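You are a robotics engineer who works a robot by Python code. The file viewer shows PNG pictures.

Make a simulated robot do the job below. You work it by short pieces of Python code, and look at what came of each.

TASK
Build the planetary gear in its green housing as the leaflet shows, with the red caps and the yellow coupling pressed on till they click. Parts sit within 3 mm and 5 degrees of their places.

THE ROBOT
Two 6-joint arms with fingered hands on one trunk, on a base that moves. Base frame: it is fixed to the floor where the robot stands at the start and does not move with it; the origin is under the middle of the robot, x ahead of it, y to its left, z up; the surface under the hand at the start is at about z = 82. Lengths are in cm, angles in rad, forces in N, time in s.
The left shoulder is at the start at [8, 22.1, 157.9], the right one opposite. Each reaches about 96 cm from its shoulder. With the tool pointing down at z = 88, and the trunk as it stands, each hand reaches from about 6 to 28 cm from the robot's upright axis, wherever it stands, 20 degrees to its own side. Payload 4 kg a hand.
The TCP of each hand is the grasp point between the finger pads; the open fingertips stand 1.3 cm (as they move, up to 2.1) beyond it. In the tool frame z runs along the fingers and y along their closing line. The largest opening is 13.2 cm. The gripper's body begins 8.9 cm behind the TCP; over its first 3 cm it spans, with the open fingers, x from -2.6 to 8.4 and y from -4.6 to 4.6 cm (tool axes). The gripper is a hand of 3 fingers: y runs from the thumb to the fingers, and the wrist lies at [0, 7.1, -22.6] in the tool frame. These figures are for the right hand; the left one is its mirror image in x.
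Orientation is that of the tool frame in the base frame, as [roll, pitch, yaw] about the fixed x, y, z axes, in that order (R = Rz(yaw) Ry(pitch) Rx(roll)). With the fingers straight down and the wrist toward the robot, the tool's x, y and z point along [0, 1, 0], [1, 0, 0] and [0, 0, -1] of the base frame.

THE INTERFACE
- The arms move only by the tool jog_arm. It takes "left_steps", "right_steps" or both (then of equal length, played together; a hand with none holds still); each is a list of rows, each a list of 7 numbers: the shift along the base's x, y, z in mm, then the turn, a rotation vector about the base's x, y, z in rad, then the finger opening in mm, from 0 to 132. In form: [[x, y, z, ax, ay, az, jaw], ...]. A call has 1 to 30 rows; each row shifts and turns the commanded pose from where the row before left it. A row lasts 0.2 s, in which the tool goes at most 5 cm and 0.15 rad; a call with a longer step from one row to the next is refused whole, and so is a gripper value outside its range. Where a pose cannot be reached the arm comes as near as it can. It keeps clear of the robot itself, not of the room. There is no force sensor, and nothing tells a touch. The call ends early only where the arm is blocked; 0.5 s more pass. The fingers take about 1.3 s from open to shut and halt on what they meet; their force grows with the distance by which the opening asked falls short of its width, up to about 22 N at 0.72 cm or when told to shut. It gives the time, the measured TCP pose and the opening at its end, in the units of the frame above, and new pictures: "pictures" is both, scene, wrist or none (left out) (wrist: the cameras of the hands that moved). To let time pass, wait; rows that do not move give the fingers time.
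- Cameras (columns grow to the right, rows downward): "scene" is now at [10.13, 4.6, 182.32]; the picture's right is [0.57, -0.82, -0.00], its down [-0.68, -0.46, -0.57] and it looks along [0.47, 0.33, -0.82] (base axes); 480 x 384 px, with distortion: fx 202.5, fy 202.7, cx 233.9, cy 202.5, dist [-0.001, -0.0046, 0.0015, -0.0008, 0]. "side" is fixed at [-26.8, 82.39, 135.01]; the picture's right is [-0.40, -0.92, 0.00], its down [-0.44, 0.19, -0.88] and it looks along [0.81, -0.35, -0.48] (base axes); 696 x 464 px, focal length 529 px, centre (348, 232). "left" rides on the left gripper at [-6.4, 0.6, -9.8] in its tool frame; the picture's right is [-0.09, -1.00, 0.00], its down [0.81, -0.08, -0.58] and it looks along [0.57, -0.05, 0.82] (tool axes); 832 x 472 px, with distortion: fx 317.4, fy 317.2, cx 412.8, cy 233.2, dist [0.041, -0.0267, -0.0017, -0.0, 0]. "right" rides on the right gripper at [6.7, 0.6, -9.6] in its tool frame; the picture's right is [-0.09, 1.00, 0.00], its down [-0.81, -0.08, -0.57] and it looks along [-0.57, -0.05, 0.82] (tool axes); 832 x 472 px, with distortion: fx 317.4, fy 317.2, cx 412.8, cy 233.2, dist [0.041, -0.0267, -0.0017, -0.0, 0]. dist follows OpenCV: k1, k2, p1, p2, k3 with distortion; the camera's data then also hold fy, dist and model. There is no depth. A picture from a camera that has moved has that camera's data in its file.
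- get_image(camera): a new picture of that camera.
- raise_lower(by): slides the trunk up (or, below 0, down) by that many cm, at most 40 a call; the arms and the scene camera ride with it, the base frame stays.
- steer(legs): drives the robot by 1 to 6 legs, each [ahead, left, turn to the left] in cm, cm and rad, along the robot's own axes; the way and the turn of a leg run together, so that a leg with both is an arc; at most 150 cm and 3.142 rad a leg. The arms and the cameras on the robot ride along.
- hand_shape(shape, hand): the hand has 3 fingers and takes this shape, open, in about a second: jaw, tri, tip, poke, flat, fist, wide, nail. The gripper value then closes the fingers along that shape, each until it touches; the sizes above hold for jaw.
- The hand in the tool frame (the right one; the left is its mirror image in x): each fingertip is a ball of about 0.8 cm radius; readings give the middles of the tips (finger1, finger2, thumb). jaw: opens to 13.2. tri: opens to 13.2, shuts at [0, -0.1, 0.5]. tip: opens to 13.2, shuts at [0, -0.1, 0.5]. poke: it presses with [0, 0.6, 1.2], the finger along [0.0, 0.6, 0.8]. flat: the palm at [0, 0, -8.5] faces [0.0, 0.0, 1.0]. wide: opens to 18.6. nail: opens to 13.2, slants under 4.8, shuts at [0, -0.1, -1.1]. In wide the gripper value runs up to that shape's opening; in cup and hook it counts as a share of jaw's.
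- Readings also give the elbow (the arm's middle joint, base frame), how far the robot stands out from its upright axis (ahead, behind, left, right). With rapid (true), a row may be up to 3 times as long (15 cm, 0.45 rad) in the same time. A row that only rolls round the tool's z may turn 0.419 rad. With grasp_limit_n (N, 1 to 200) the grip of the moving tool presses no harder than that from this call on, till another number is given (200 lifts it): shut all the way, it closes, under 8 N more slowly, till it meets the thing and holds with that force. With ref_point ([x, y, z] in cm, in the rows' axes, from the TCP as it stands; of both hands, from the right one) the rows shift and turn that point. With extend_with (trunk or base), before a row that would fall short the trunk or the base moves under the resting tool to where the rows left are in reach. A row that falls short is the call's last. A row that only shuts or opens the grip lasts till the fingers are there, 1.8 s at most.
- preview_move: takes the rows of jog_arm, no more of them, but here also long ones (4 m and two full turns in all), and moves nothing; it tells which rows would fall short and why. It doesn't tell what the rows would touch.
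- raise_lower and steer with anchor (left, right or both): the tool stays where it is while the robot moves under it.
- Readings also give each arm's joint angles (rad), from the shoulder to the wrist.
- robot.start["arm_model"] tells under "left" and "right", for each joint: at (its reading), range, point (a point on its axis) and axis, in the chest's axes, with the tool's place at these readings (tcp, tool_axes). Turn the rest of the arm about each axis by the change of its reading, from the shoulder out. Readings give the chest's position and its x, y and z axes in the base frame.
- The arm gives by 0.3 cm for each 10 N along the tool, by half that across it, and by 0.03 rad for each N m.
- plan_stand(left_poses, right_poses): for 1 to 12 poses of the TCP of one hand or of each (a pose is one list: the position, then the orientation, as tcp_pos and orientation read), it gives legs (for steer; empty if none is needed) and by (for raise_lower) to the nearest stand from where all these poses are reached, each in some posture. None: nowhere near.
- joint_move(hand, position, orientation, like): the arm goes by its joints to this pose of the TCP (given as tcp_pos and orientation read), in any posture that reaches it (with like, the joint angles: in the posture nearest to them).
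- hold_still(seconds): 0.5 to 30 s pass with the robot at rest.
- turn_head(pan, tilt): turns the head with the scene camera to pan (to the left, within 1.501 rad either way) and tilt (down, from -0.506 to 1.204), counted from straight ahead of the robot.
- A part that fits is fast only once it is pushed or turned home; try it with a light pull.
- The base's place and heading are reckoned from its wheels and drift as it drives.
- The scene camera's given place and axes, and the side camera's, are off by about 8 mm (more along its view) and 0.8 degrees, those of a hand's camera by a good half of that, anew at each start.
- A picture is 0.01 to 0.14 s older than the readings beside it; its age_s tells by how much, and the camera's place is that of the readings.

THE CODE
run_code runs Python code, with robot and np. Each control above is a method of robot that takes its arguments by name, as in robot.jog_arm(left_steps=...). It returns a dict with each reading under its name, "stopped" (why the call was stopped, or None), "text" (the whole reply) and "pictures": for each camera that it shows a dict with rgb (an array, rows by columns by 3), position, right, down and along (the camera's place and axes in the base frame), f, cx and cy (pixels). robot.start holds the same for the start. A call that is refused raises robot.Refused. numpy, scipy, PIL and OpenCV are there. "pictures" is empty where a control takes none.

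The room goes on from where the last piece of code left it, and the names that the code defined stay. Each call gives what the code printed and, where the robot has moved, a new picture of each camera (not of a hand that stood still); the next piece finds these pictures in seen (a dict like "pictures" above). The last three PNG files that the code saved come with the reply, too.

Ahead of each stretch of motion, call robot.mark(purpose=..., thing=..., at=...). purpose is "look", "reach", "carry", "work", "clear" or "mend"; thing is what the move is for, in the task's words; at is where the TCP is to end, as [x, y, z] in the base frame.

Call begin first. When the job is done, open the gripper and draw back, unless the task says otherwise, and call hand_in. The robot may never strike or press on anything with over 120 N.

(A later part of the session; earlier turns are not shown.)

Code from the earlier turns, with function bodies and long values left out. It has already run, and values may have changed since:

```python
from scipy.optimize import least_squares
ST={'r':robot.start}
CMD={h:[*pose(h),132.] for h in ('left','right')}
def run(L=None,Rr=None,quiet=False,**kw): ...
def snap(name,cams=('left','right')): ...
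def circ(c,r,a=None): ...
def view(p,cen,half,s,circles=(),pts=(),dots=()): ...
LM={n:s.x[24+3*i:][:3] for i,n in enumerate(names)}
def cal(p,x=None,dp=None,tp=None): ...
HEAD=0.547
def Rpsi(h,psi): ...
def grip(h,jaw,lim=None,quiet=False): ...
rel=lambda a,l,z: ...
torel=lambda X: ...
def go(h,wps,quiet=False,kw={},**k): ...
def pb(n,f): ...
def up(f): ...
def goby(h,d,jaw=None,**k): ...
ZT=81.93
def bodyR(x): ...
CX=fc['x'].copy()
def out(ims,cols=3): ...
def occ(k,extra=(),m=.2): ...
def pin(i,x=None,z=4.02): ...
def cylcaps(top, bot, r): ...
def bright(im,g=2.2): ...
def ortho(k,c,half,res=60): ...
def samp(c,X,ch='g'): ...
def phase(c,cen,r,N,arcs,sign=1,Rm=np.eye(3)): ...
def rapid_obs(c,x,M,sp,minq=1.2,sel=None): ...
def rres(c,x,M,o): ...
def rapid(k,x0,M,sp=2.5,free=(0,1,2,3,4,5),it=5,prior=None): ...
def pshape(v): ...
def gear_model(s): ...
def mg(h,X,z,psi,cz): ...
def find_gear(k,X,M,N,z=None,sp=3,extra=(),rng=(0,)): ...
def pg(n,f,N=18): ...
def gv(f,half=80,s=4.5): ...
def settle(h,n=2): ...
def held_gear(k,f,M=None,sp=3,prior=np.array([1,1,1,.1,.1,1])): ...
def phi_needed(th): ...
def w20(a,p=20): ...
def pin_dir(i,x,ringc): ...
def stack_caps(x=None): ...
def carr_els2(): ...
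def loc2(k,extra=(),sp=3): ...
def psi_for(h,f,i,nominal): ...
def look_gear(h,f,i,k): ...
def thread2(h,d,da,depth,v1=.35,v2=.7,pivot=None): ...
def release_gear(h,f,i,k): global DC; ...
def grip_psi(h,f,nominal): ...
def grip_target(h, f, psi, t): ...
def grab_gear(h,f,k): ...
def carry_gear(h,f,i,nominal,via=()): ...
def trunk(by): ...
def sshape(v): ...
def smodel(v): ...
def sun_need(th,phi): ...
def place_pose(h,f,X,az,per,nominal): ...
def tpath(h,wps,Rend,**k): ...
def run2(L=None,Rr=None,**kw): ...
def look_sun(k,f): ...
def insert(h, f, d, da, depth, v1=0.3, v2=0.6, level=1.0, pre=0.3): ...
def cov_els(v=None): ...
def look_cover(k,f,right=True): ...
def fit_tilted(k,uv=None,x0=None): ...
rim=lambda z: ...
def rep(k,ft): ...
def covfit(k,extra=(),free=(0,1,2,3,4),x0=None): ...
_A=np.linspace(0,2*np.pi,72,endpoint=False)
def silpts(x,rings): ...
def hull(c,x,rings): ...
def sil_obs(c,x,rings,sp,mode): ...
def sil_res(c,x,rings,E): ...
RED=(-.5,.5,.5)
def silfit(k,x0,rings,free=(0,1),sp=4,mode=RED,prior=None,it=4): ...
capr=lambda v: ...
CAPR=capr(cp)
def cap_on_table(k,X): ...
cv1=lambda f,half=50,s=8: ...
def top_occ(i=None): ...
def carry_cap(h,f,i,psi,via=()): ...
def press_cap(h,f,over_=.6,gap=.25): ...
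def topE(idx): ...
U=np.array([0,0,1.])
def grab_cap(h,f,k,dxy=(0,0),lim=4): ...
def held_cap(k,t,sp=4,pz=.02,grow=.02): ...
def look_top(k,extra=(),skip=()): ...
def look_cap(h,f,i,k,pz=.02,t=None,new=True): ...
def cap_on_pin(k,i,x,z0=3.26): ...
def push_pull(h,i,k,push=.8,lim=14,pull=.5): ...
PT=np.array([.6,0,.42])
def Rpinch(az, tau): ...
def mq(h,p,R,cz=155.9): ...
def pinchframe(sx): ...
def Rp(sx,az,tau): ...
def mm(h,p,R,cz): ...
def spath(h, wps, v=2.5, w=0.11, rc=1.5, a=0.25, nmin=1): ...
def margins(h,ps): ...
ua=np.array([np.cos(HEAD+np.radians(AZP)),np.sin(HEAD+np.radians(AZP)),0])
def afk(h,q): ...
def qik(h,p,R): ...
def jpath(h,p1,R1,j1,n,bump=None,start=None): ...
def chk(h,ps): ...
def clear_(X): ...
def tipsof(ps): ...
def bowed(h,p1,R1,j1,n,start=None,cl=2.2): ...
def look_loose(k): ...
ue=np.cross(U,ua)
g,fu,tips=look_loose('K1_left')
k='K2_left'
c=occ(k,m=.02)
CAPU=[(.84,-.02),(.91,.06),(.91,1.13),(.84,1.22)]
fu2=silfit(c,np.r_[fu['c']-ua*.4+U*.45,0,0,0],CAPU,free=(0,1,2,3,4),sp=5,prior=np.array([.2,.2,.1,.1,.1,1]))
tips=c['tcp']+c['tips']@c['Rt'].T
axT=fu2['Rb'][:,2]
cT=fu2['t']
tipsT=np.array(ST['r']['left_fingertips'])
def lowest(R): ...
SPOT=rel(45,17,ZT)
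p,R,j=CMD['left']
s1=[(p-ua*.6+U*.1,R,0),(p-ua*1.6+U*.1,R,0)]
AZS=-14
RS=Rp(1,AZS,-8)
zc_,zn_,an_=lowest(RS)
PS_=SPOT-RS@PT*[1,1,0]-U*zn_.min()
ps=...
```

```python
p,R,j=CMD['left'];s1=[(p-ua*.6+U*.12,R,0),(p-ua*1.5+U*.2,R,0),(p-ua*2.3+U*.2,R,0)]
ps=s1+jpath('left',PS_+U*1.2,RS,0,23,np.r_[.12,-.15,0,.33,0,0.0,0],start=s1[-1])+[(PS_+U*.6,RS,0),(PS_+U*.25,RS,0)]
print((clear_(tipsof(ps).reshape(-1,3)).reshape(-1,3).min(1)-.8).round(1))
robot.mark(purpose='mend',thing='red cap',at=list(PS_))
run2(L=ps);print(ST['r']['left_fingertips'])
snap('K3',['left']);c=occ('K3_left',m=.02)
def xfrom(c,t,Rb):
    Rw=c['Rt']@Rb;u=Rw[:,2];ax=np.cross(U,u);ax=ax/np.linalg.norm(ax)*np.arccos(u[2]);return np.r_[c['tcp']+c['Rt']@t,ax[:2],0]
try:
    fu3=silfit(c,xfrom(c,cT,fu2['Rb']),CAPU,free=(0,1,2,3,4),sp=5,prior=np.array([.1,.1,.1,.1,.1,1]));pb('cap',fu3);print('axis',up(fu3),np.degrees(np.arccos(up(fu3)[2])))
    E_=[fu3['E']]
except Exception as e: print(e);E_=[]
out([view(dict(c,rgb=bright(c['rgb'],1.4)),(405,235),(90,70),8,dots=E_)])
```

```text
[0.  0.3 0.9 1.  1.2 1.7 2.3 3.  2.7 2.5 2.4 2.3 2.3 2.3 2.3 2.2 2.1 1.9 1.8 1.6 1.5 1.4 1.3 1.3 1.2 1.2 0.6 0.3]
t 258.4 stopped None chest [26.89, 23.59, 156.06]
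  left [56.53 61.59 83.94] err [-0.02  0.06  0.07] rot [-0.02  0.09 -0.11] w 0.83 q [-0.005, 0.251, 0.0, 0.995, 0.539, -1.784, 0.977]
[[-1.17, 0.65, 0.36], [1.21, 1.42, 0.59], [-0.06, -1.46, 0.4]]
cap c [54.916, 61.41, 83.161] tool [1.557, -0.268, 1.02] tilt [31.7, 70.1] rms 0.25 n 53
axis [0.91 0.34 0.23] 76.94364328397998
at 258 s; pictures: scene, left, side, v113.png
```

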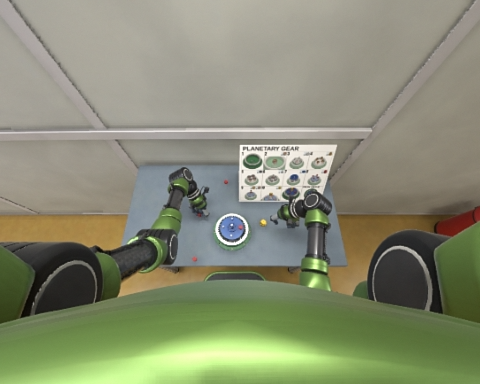

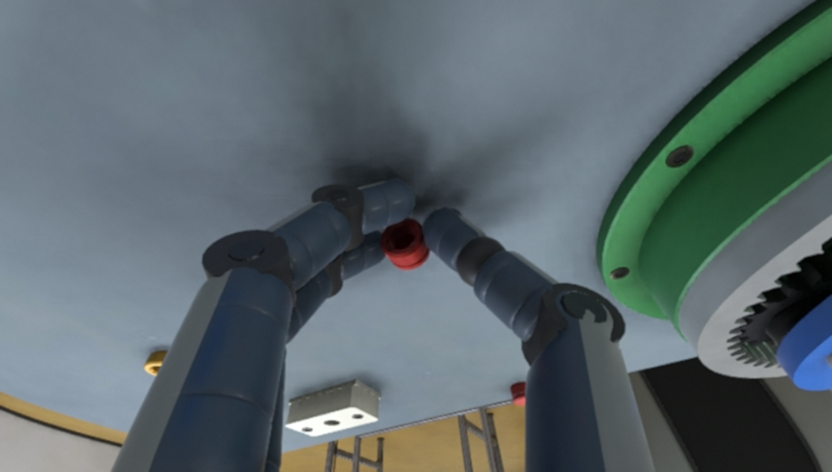

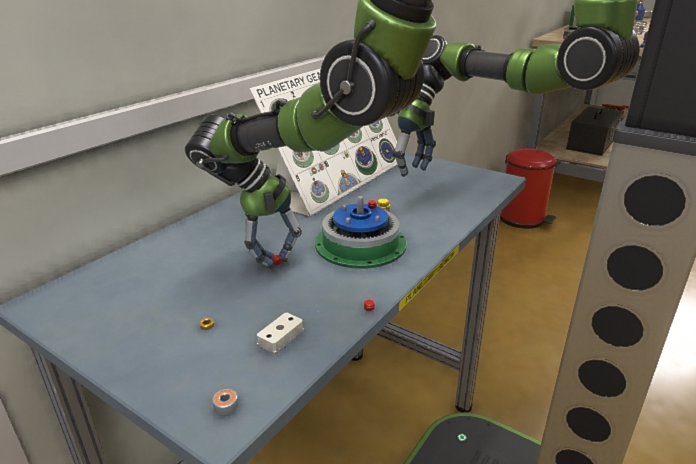

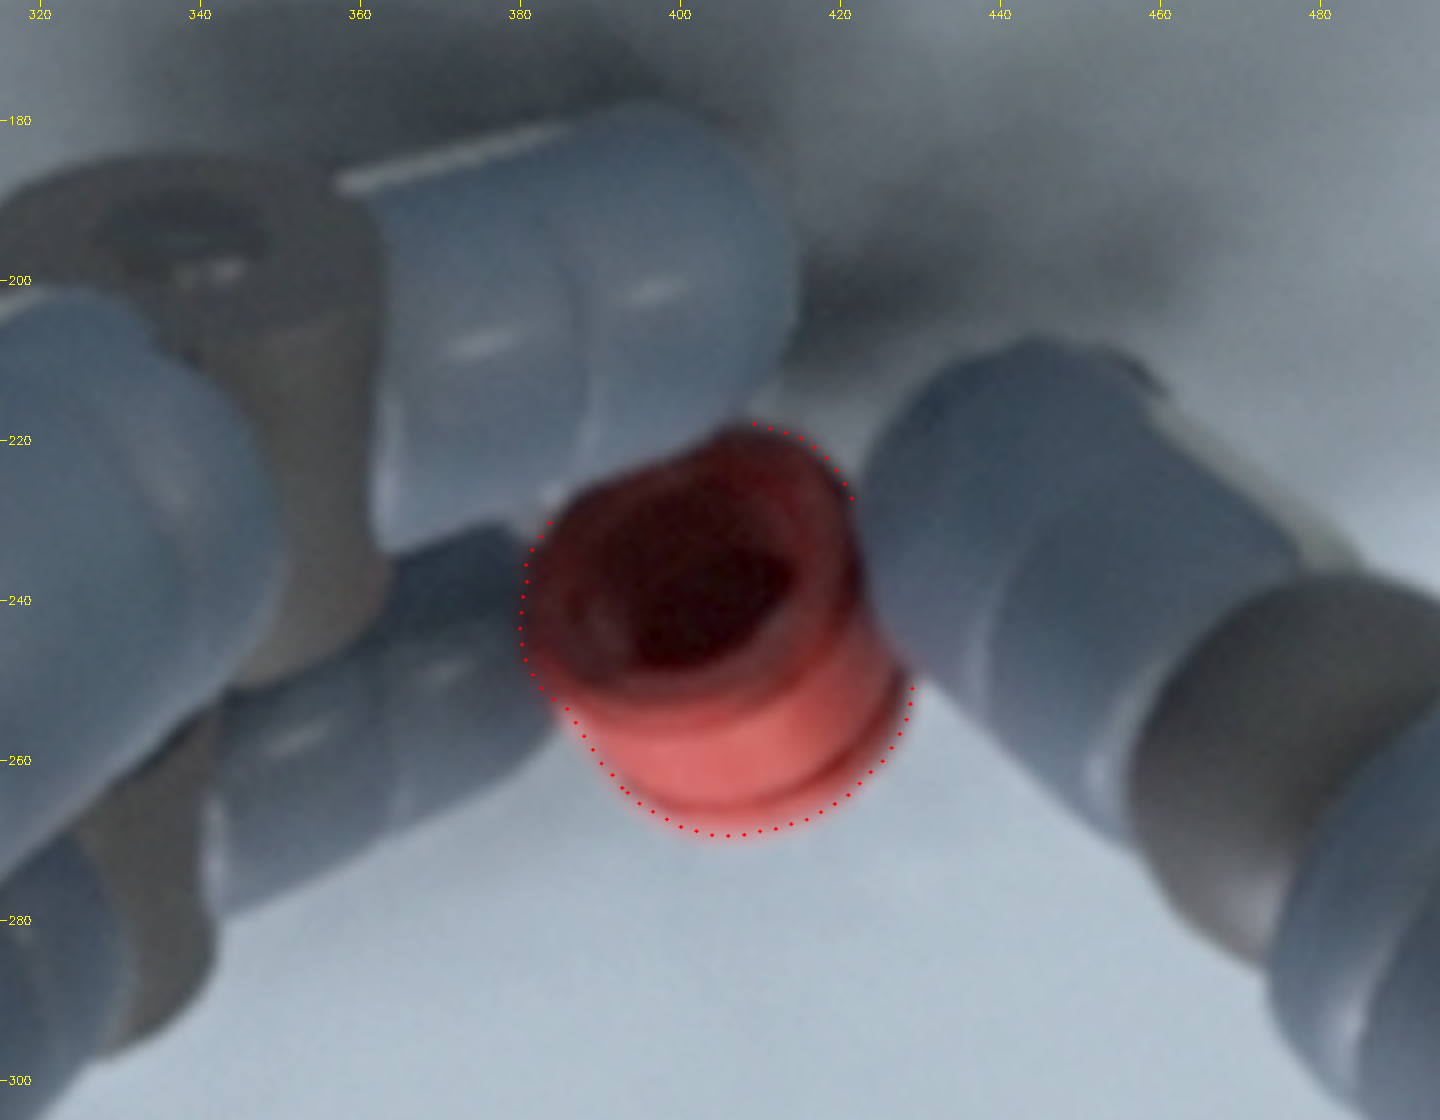

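```python
p,R,j=CMD['left'];p=p-U*.36
run(L=[(p,R,0),(p,R,0),(p,R,20),(p,R,20)]);print(ST['r']['left_fingertips'])
snap('K4',['left']);c=occ('K4_left',m=.02)
def side_fit(c,X,azd):
    def mkx(y): ax=np.array([-np.sin(y[2]),np.cos(y[2])])*np.pi/2;return np.r_[y[0],y[1],ZT+.88+ZB,ax,0]
    y=np.r_[X[:2],azd]
    for sp in (6,4,2,2):
        E,N=sil_obs(c,mkx(y),CAPU,sp,RED);y=least_squares(lambda y:sil_res(c,mkx(y),CAPU,E),y,loss='soft_l1',f_scale=.4).x
    e=sil_res(c,mkx(y),CAPU,E);print('closed end centre',mkx(y)[:3],'open end az',np.degrees(y[2]-HEAD),'rms %.2f'%(np.median(abs(e))*1.48),len(E),N);return mkx(y)[:3],y[2],E
ZB=0.03
Xs,azs,E_=side_fit(c,fu3['c'],np.arctan2(.34,.91))
out([view(dict(c,rgb=bright(c['rgb'],1.4)),(405,235),(90,70),8,dots=[E_])])
```

```text
t 260.0 stopped None chest [26.88, 23.55, 156.06]
  left [56.57 61.42 83.64] err [ 0.02 -0.11  0.13] rot [-0.02  0.09 -0.11] w 1.99 q [-0.005, 0.26, 0.0, 0.972, 0.539, -1.772, 0.969]
[[-1.16, 1.65, 0.53], [1.22, 1.84, 0.56], [0.06, -1.89, 0.43]]
closed end centre [55.57 61.58 82.84] open end az -18.207823092818558 rms 0.63 77 79
at 260 s; pictures: scene, left, side, v114.png
```

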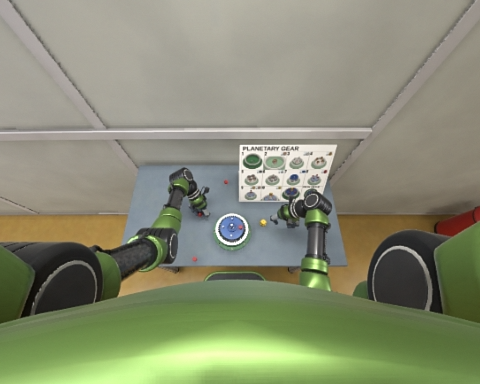

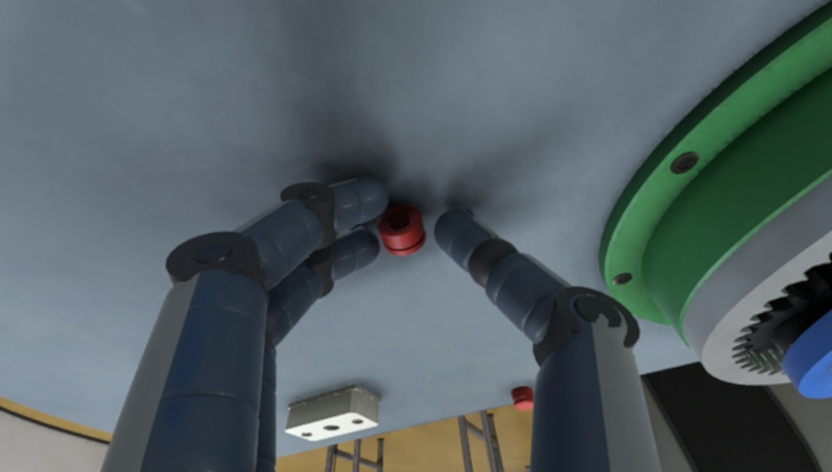

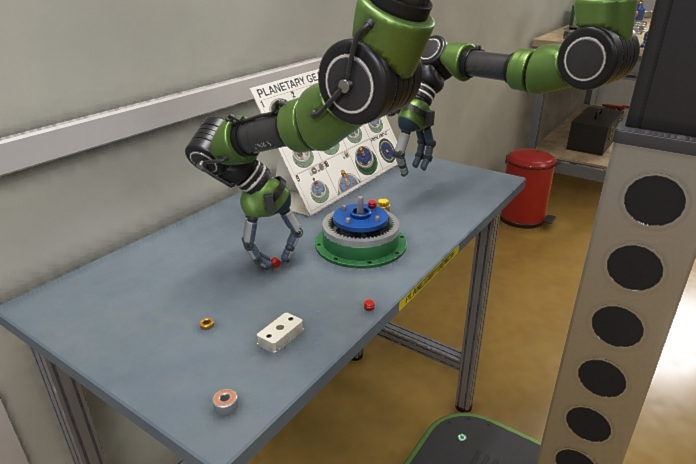

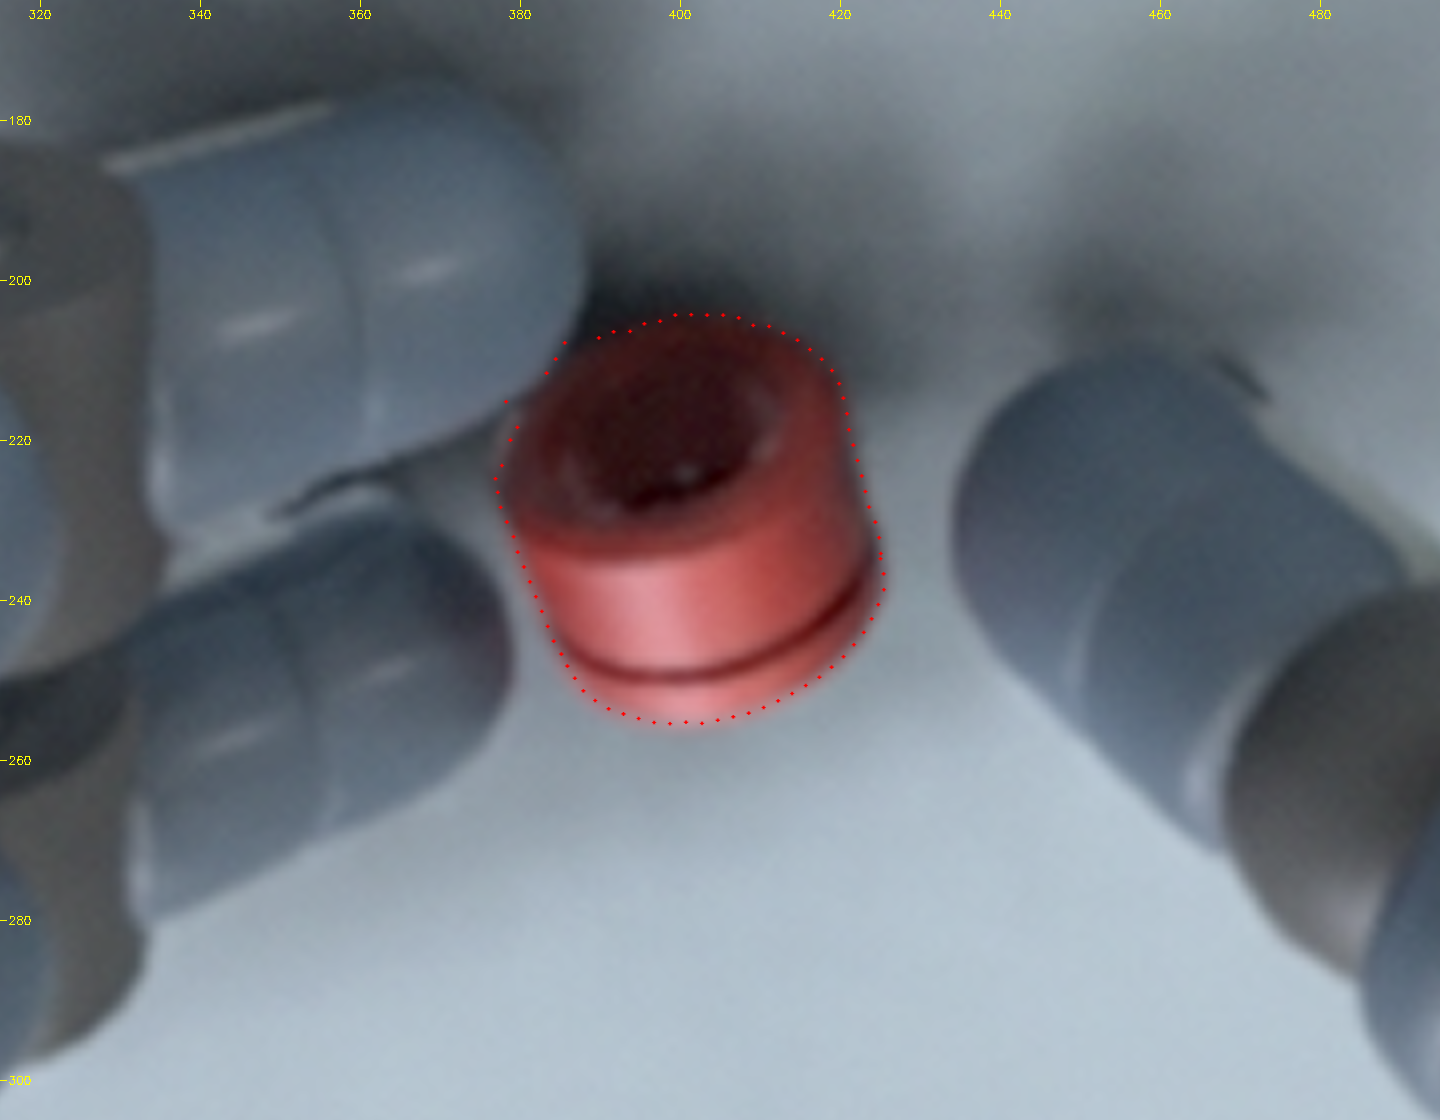

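```python
h='left';u_=np.array([np.cos(azs),np.sin(azs),0]);e_=np.cross(U,u_);RV=Rpsi(h,58);TH=np.array([0,-2.35,.38])
offc=CMD[h][0]-c['tcp'];B=lambda a,l,z:np.r_[Xs[:2],ZT+.03]+u_*a+e_*l+U*z
T=lambda a,l,z:B(a,l,z)-RV@TH+offc
p,R,j=CMD[h];print((c['tcp']+c['Rt']@c['tips'][2]-B(0,0,0))@np.c_[u_,e_,U])
run(L=[(p+U*.12,R,30)],quiet=True)
ps=spath(h,[(T(-1.5,-2.2,1.6),RV,30),(T(-1.35,0,1.5),RV,30)],v=.9,rc=.8)
for p_,R_,j_ in ps: print(((p_-offc+np.array([[-1.2,2.3,.5],[1.2,2.3,.5],TH])@R_.T-B(0,0,0))@np.c_[u_,e_,U]).round(1).tolist())
run2(L=ps)
snap('K5',['left']);c=occ('K5_left',m=.02);Xs,azs,E_=side_fit(c,Xs,azs)
u_=np.array([np.cos(azs),np.sin(azs),0]);e_=np.cross(U,u_);print('thumb',(c['tcp']+c['Rt']@c['tips'][2]-B(0,0,0))@np.c_[u_,e_,U])
out([view(dict(c,rgb=bright(c['rgb'],1.4)),Xs,(90,70),8,dots=[E_])])
```

```text
[ 0.4  -2.09  1.38]
[[2.3, 1.7, 1.2], [-0.0, 2.3, 1.4], [-0.1, -2.5, 1.6]]
[[1.3, 1.9, 1.4], [-1.0, 2.5, 1.5], [-1.0, -2.3, 1.6]]
[[0.8, 2.7, 1.4], [-1.5, 3.3, 1.4], [-1.4, -1.5, 1.6]]
[[0.9, 3.7, 1.4], [-1.4, 4.3, 1.4], [-1.4, -0.5, 1.5]]
[[0.9, 4.2, 1.4], [-1.4, 4.8, 1.4], [-1.4, 0.0, 1.5]]
t 262.2 stopped None chest [26.83, 23.56, 156.06]
  left [54.   63.38 83.81] err [-0.16 -0.24  0.12] rot [-0.44 -0.11 -0.01] w 3.02 q [0.094, 0.119, 0.0, 1.182, 0.55, -1.749, 0.888]
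closed end centre [55.46 61.54 82.84] open end az -15.02776564498925 rms 0.88 89 89
thumb [-1.45 -0.13  1.37]
at 262 s; pictures: scene, left, side, v115.png
```

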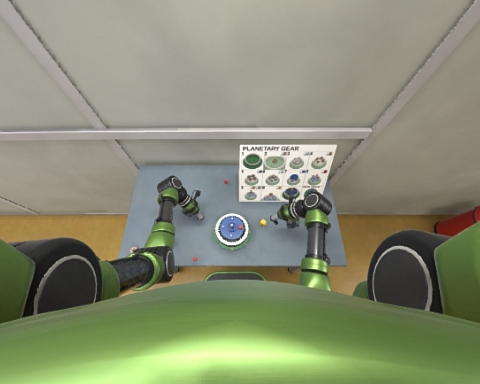

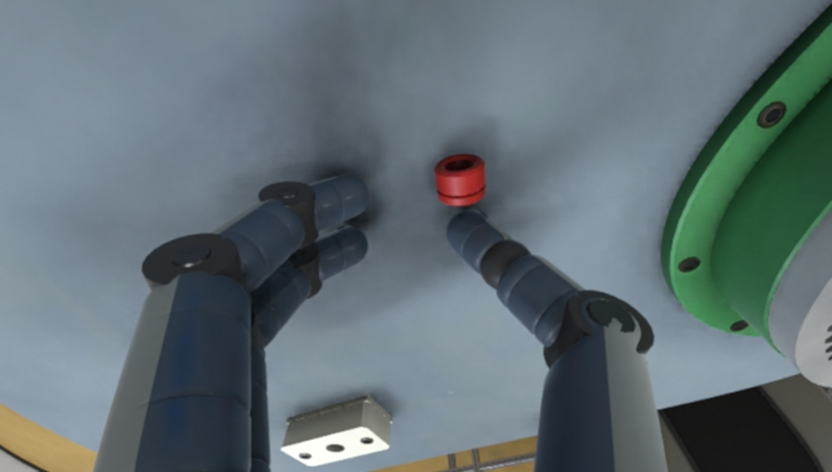

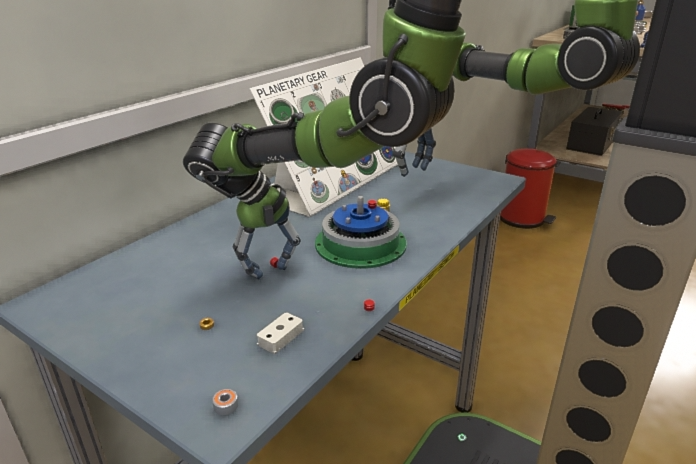

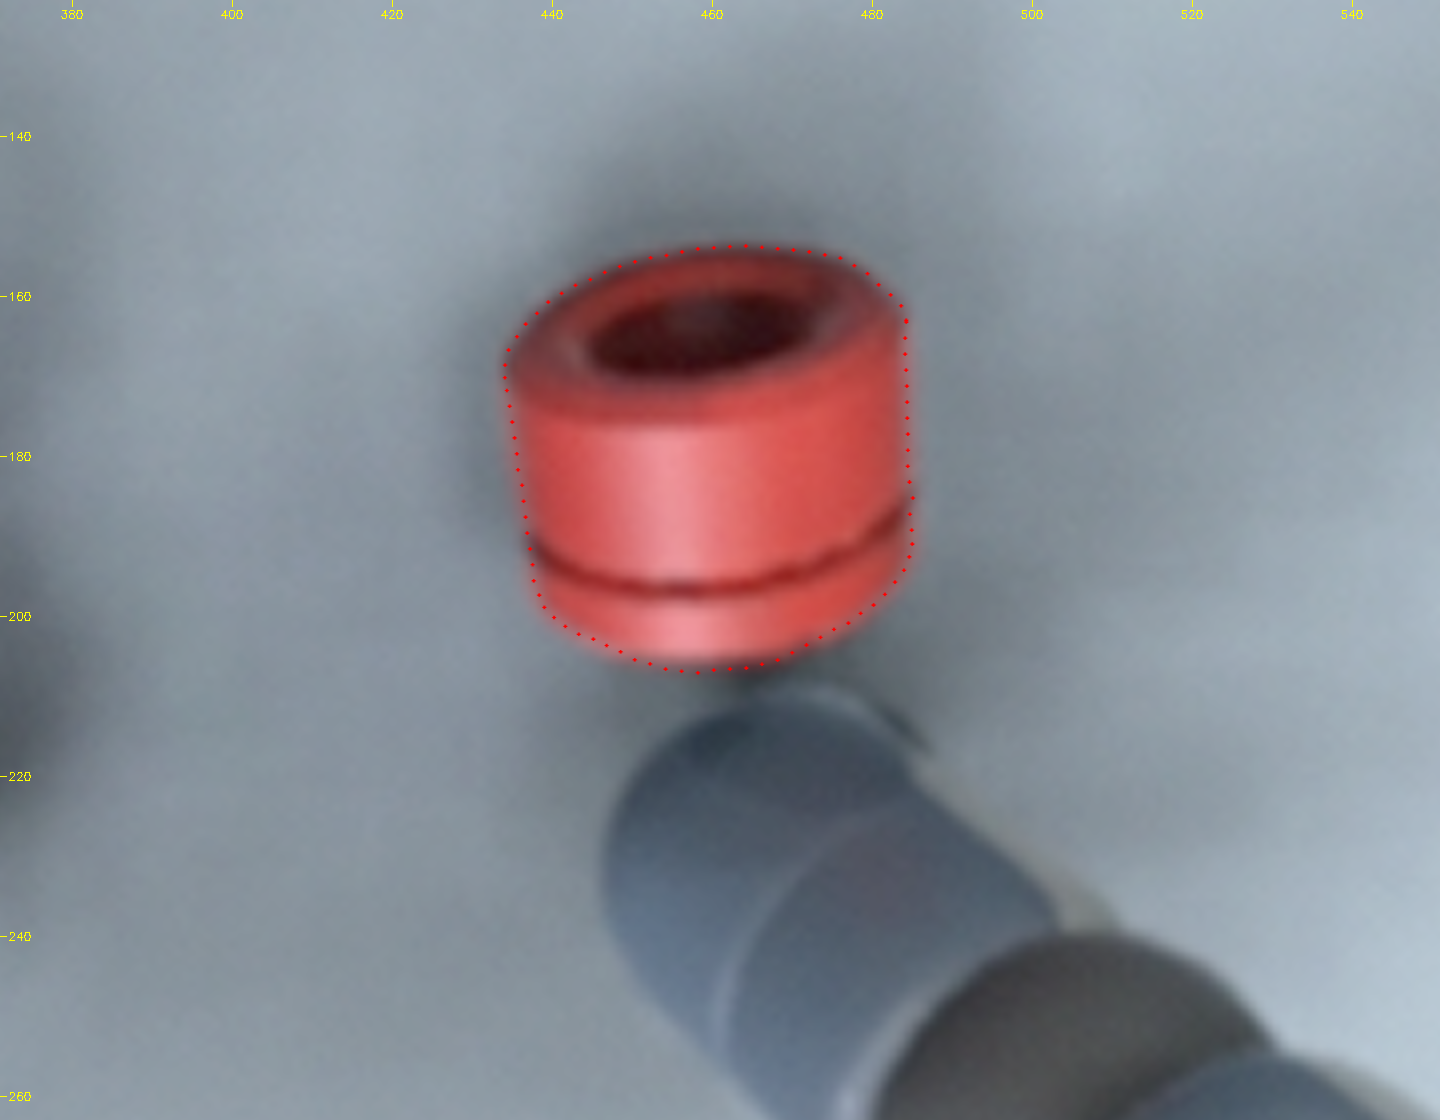

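```python
h='left';p,R,j=CMD[h];b0=np.array([-1.45,-.13,1.37])
ps=[(p+np.c_[u_,e_,U]@(np.array([a,0,z])-b0),R,j) for a,z in ((-1.15,1.5),(-.85,1.54),(-.45,1.85),(0,2.1),(.45,2.25),(.9,2.32),(1.0,2.5))]
run2(L=ps)
snap('K6',['left']);c=occ('K6_left',m=.02)
fT=silfit(c,np.r_[(Xs+u_*2.1)[:2],ZT,0,0,0],CAPR,sp=8);fT=silfit(c,fT['x'],CAPR,sp=4);pb('cap',fT)
out([view(dict(c,rgb=bright(c['rgb'],1.4)),Xs+u_*1.5,(90,70),8,dots=[fT['E']])])
```

```text
t 264.0 stopped None chest [26.88, 23.59, 156.06]
  left [56.52 64.43 84.92] err [ 0.04 -0.    0.1 ] rot [-0.44  0.01 -0.01] w 3.02 q [0.079, 0.182, 0.0, 1.138, 0.557, -1.756, 0.911]
cap c [57.656, 62.083, 81.93] tool [-1.019, -2.346, 2.981] tilt [0.0, 0.0] rms 0.26 n 74
at 264 s; pictures: scene, left, side, v116.png
```

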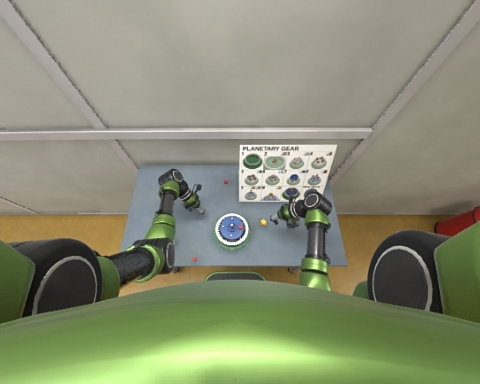

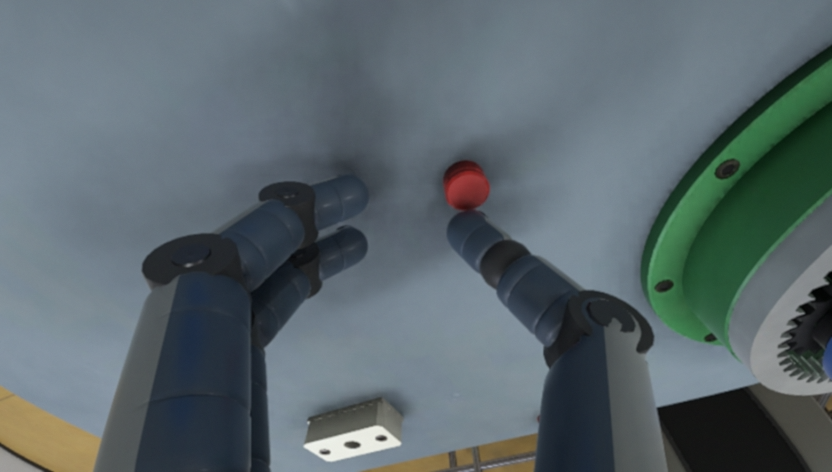

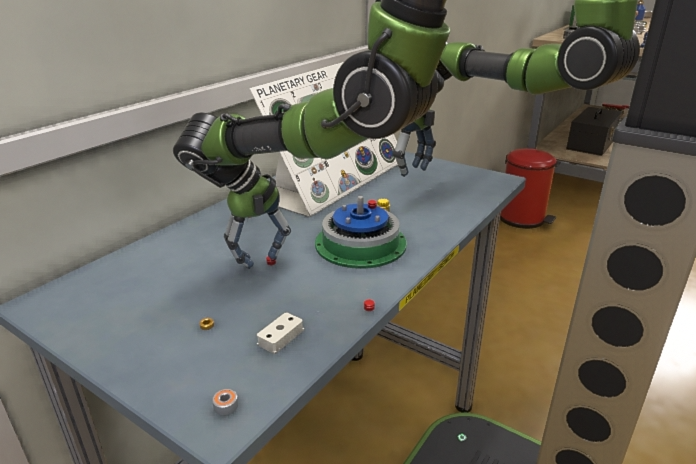

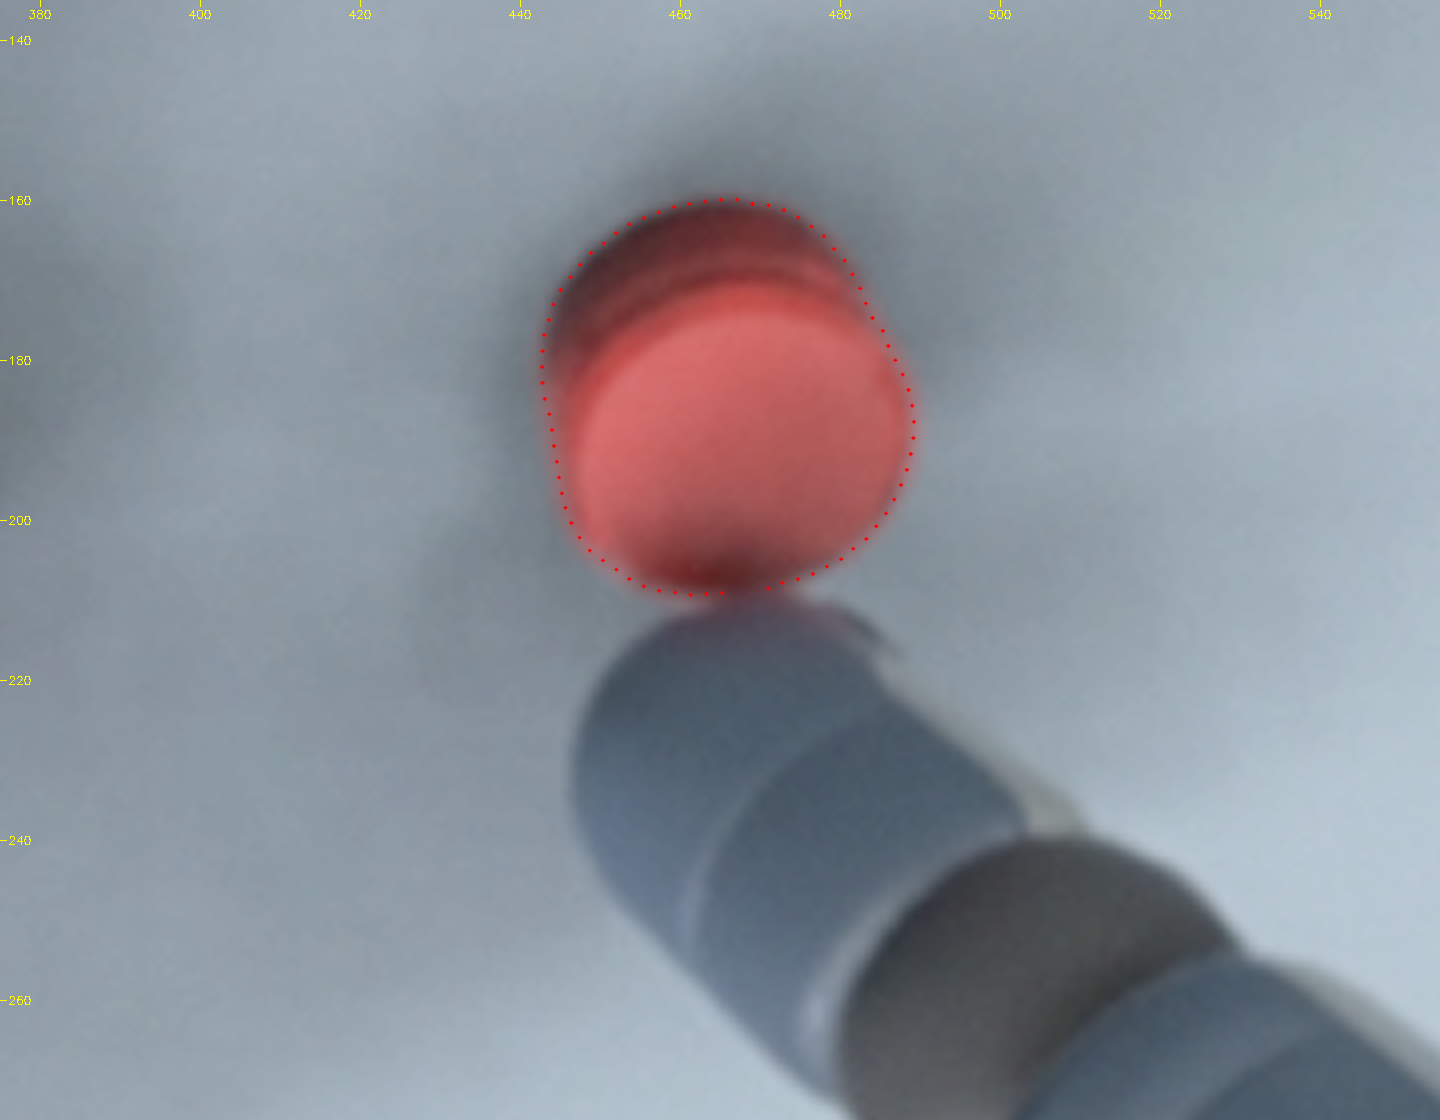

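```python
h='left';T_=grip_target(h,fT,58,[.03,.23,1.55]);p,R,j=CMD[h];print(T_-p)
robot.mark(purpose='reach',thing='red cap',at=list(T_))
go(h,[(p+U*.35,58,28),(np.r_[T_[:2],p[2]+.35],58,24),(T_,58,22)],v=.9,rc=.6)
snap('L',['left']);fB2=cap_on_table('L_left',fT['c']);print(ST['r']['left_fingertips']);out([cv1(fB2)])
```

```text
[ 1.02 -2.61 -1.41]
t 265.7 stopped None chest [26.88, 23.59, 156.06]
  left [57.46 61.77 83.54] err [-0.04 -0.05  0.14] rot [-0.44  0.01 -0.01] w 2.35 q [0.014, 0.176, 0.0, 1.101, 0.579, -1.688, 0.942]
cap c [57.583, 62.091, 81.991] tool [-0.076, 0.279, 1.537] tilt [0.0, 0.0] rms 0.20 n 71
[[-1.22, 1.9, 0.47], [1.19, 1.84, 0.47], [0.0, -2.02, 0.42]]
at 266 s; pictures: scene, left, side, v117.png
```

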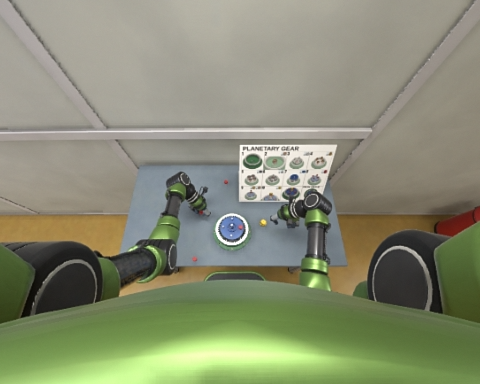

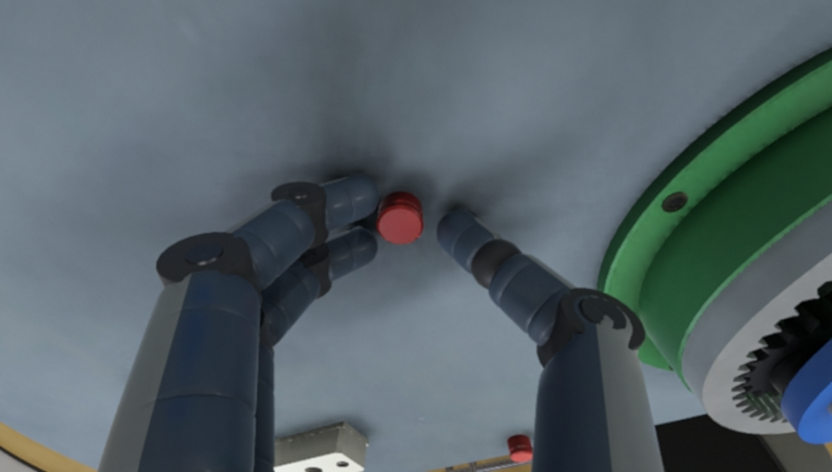

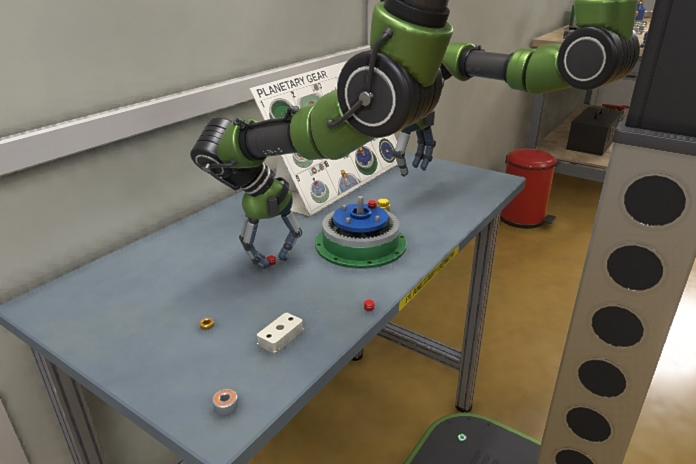

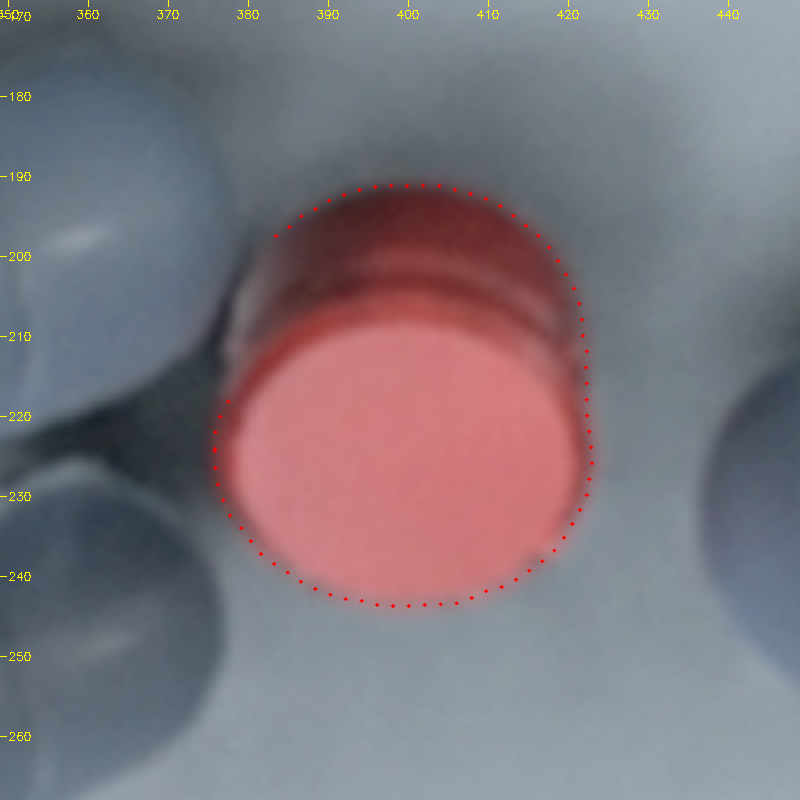

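```python
CX[:3]=LM['ring']+[.04,.09,-1.39];CX[5]=HEAD+np.radians(-2.7)
def grab_cap(h,f,k,d=(0,0,0),lim=3.5):
    p,R,j=CMD[h]
    if np.linalg.norm(d)>.1: run(**{'L' if h=='left' else 'Rr':[(p+R@np.array(d),R,j)]},quiet=True)
    grip(h,0,lim,quiet=True);settle(h,1)
    robot.mark(purpose='carry',thing='red cap',at=list(LM['ring']+[0,0,3.2]))
    goby(h,[0,0,1.2],v=.6);print(ST['r'][h+'_fingertips'])
    snap(k,[h]);f=held_cap(k+'_'+h,[0.03,.22,1.55])
    ok=np.abs(f['t']-[.05,.22,1.55]).max()<.2 and np.abs(f['tt']).max()<5 and f['rms']<.8 and ST['r'][h+'_width']>.5
    if not ok: out([cv1(f)])
    return f,ok
fB3,ok=grab_cap('left',fB2,'L1',(-.11,.04,.06))
if ok:
    carry_cap('left',fB3,1,45)
    f,g,fc,d=look_cap('left',fB3,1,'L2')
```

```text
tips [[-1.12, 1.18, 0.49], [1.23, 1.33, 0.46], [0.01, -1.37, 0.31]]
t 269.0 stopped None chest [26.87, 23.57, 156.06]
  left [57.56 61.68 84.56] err [-0.05 -0.18  0.02] rot [-0.44 -0.11 -0.01] w 0.99 q [0.012, 0.168, 0.0, 1.145, 0.583, -1.716, 0.962]
[[-1.12, 1.18, 0.49], [1.23, 1.33, 0.46], [0.03, -1.43, 0.34]]
held cap c [57.476, 62.076, 83.041] tool [0.16, 0.225, 1.55] tilt [1.3, -1.3] rms 0.74 n 54
t 271.0 stopped None chest [26.85, 23.54, 156.06]
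  left [55.27 47.06 91.65] err [-0.09  0.2   0.25] rot [-0.19  0.1   0.33] w 1.0 q [-0.34, -0.063, 0.0, 1.628, 0.649, -1.847, 1.218]
[[-1.12, 1.18, 0.49], [1.23, 1.33, 0.46], [0.03, -1.43, 0.34]]
held cap c [55.271, 47.37, 90.137] tool [0.155, 0.23, 1.558] tilt [1.0, -1.0] rms 0.61 n 53
carrier [ 0.03  0.1  -1.39] yaw -2.70 {0: [-0.0, 0.0], 2: [0.0, 0.01], 3: [-0.0, 0.0]} cover [ 0.02 -0.06] ring [57.12 43.59 86.76]
pin top - cap bottom [-0.04 -0.17 -0.75] tilt base [-1.26 -0.77]
at 271 s; pictures: scene, left, side, v118.png
```

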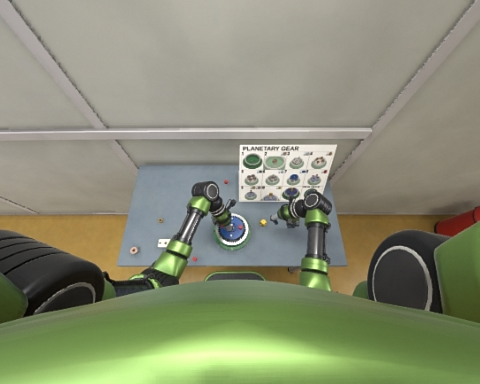

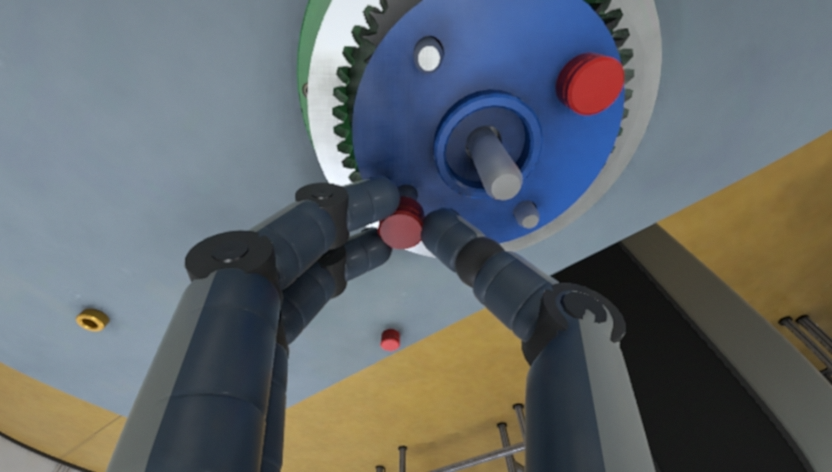

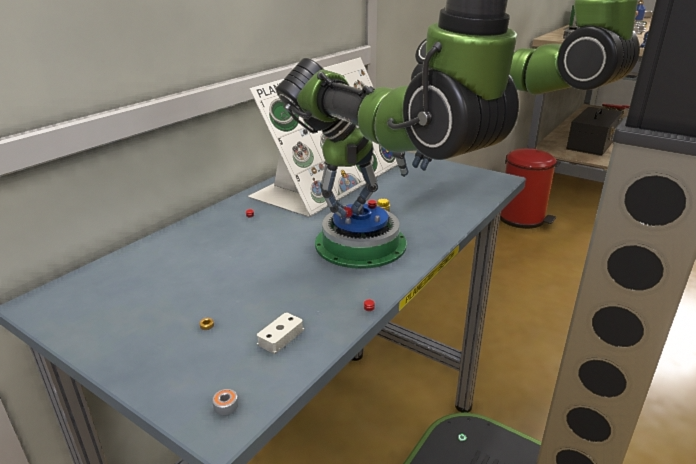

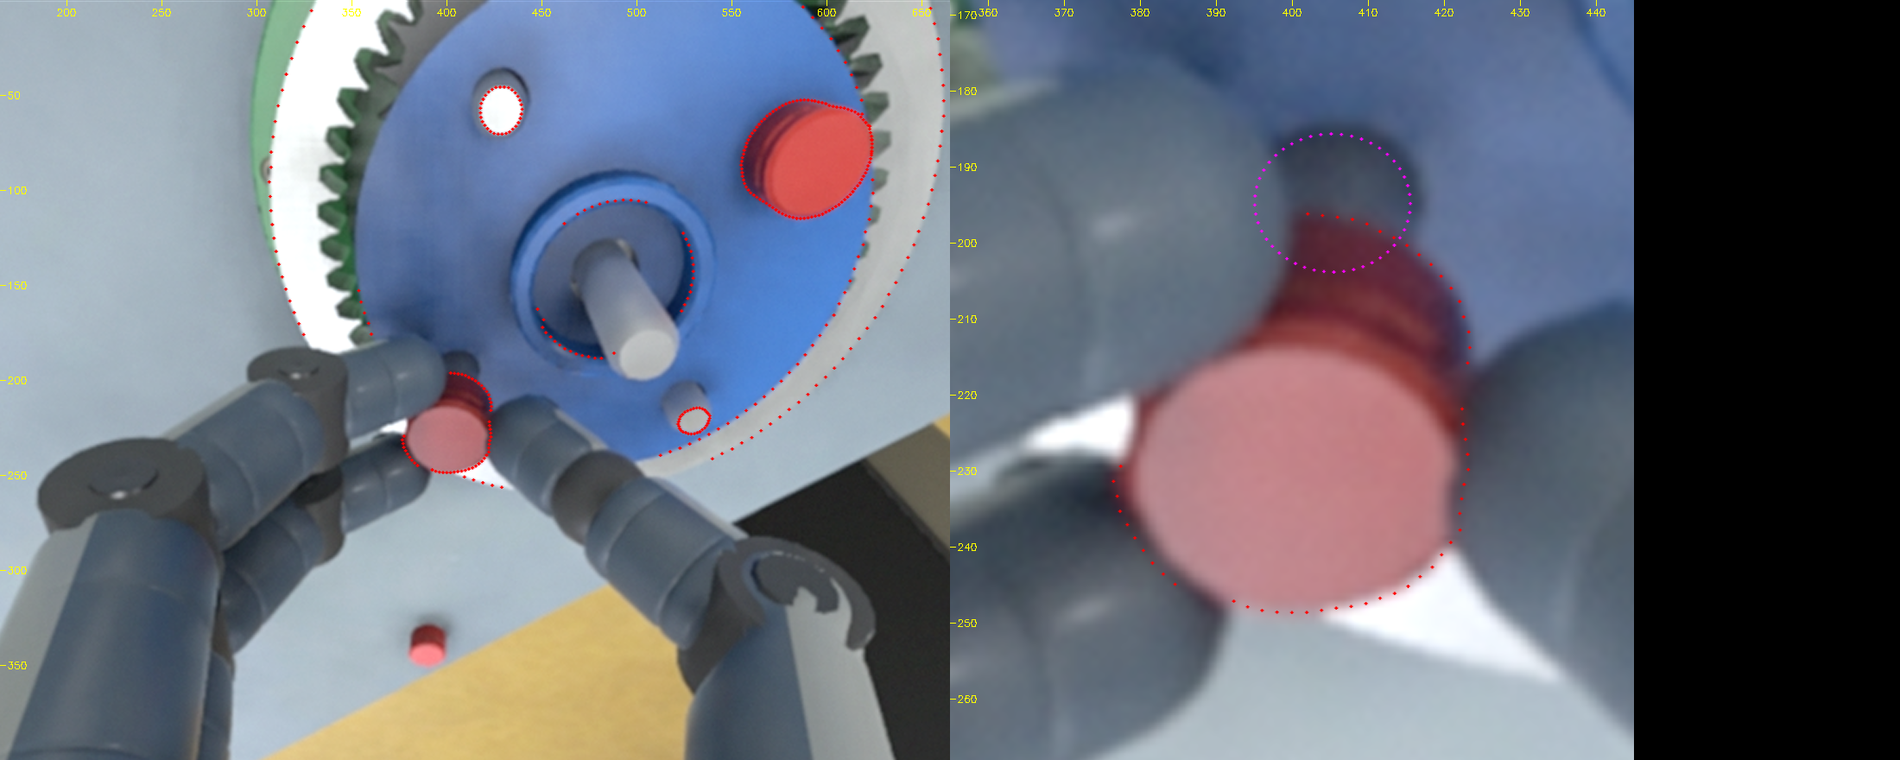

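```python
def press_cap(h,i,f,k,over_=.9):
    p,R,j=CMD[h];zc=1.19+1.06-f['t'][2];up_=zc+.8;key='L' if h=='left' else 'Rr'
    robot.mark(purpose='work',thing='red cap',at=list(p+U*zc))
    run(**{key:[(p,R,19),(p+U*up_*.5,R,19),(p+U*up_,R,19),(p+U*up_,R,19),(p+U*up_,R,0)]},quiet=True,grasp_limit_n=20);print(ST['r'][h+'_fingertips'])
    zs=np.linspace(up_,zc-over_,6)[1:]
    run(**{key:[(p+U*z,R,0) for z in zs]+[(p+U*zs[-1],R,0)]});print(ST['r'][h+'_fingertips'])
    snap(k+'a',[h])
    run(**{key:[(p+U*(zc-.2),R,0),(p+U*(zc+.5),R,0),(p+U*up_,R,0),(p+U*up_,R,20),(p+U*up_,R,20),(p+U*.7,R,20),(p,R,20)]})
    snap(k,[h]);g,fc=look_top(k+'_'+h,cylcaps(pin(i,z=4.4),pin(i,z=3.3),.95),skip=(i,));fq=cap_on_pin(k+'_'+h,i,fc['x']);c=cal(k+'a_'+h)
    CX[5]=fc['x'][5];CX[:3]=LM['ring']+fc['c']-g['c']
    out([view(dict(c,rgb=bright(c['rgb'],1.3)),(415,190),(200,150),2.2),view(dict(fq['cam'],rgb=bright(fq['cam']['rgb'],1.3)),(415,190),(200,150),2.2,dots=[fq['E'],fc['E']])],2)
    return g,fc,fq
run(L=insert('left',f,d,0,.72,v1=.25,level=0));print(ST['r']['left_fingertips'])
f,g,fc,d=look_cap('left',f,1,'L3',pz=.04)
if d[2]>.62 and np.hypot(*d[:2])<.12 and abs(f['t'][2]-1.55)<.15: g,fc,fq=press_cap('left',1,f,'L4')
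```

```text
t 272.8 stopped None chest [26.82, 23.57, 156.06]
  left [55.34 46.71 90.17] err [0.02 0.02 0.24] rot [-0.19  0.1   0.33] w 1.04 q [-0.349, -0.058, 0.0, 1.576, 0.644, -1.805, 1.197]
[[-1.12, 1.18, 0.49], [1.23, 1.44, 0.44], [0.06, -1.3, 0.43]]
held cap c [55.161, 47.105, 88.616] tool [0.26, 0.286, 1.535] tilt [0.5, -0.5] rms 0.34 n 59
carrier [ 0.06  0.07 -1.39] yaw -2.53 {0: [-0.01, -0.0], 2: [0.01, 0.01], 3: [-0.01, 0.01]} cover [-0.   -0.05] ring [57.08 43.53 86.78]
pin top - cap bottom [ 0.05 -0.    0.8 ] tilt base [-0.55 -0.37]
[[-1.19, 0.09, 0.43], [1.24, 0.09, 0.31], [-0.05, -0.32, 0.21]]
t 277.2 stopped None chest [26.53, 23.46, 156.01]
  left [55.21 46.74 90.73] err [-0.11  0.05  0.98] rot [-0.27  0.01  0.33] w 0.0 q [-0.349, -0.056, 0.0, 1.59, 0.648, -1.819, 1.206]
[[-1.19, 0.09, 0.43], [1.2, 0.01, 0.3], [-0.02, 0.01, 0.08]]
t 279.9 stopped None chest [26.94, 23.54, 155.84]
  left [55.34 46.63 90.17] err [ 0.02 -0.06  0.24] rot [-0.24  0.12  0.33] w 1.92 q [-0.349, -0.058, 0.0, 1.578, 0.646, -1.806, 1.197]
carrier [ 0.1   0.05 -1.39] yaw -2.73 {0: [0.0, 0.0], 2: [-0.01, 0.0], 3: [0.01, 0.01]} cover [ 0.01 -0.06] ring [57.18 43.57 86.77]
cap 1 bottom above plate 3.28 lateral [-0.01  0.02] tool [0.13 0.4  1.53] rms 0.32 n 59
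at 280 s; pictures: scene, left, side, v119.png, v120.png
```

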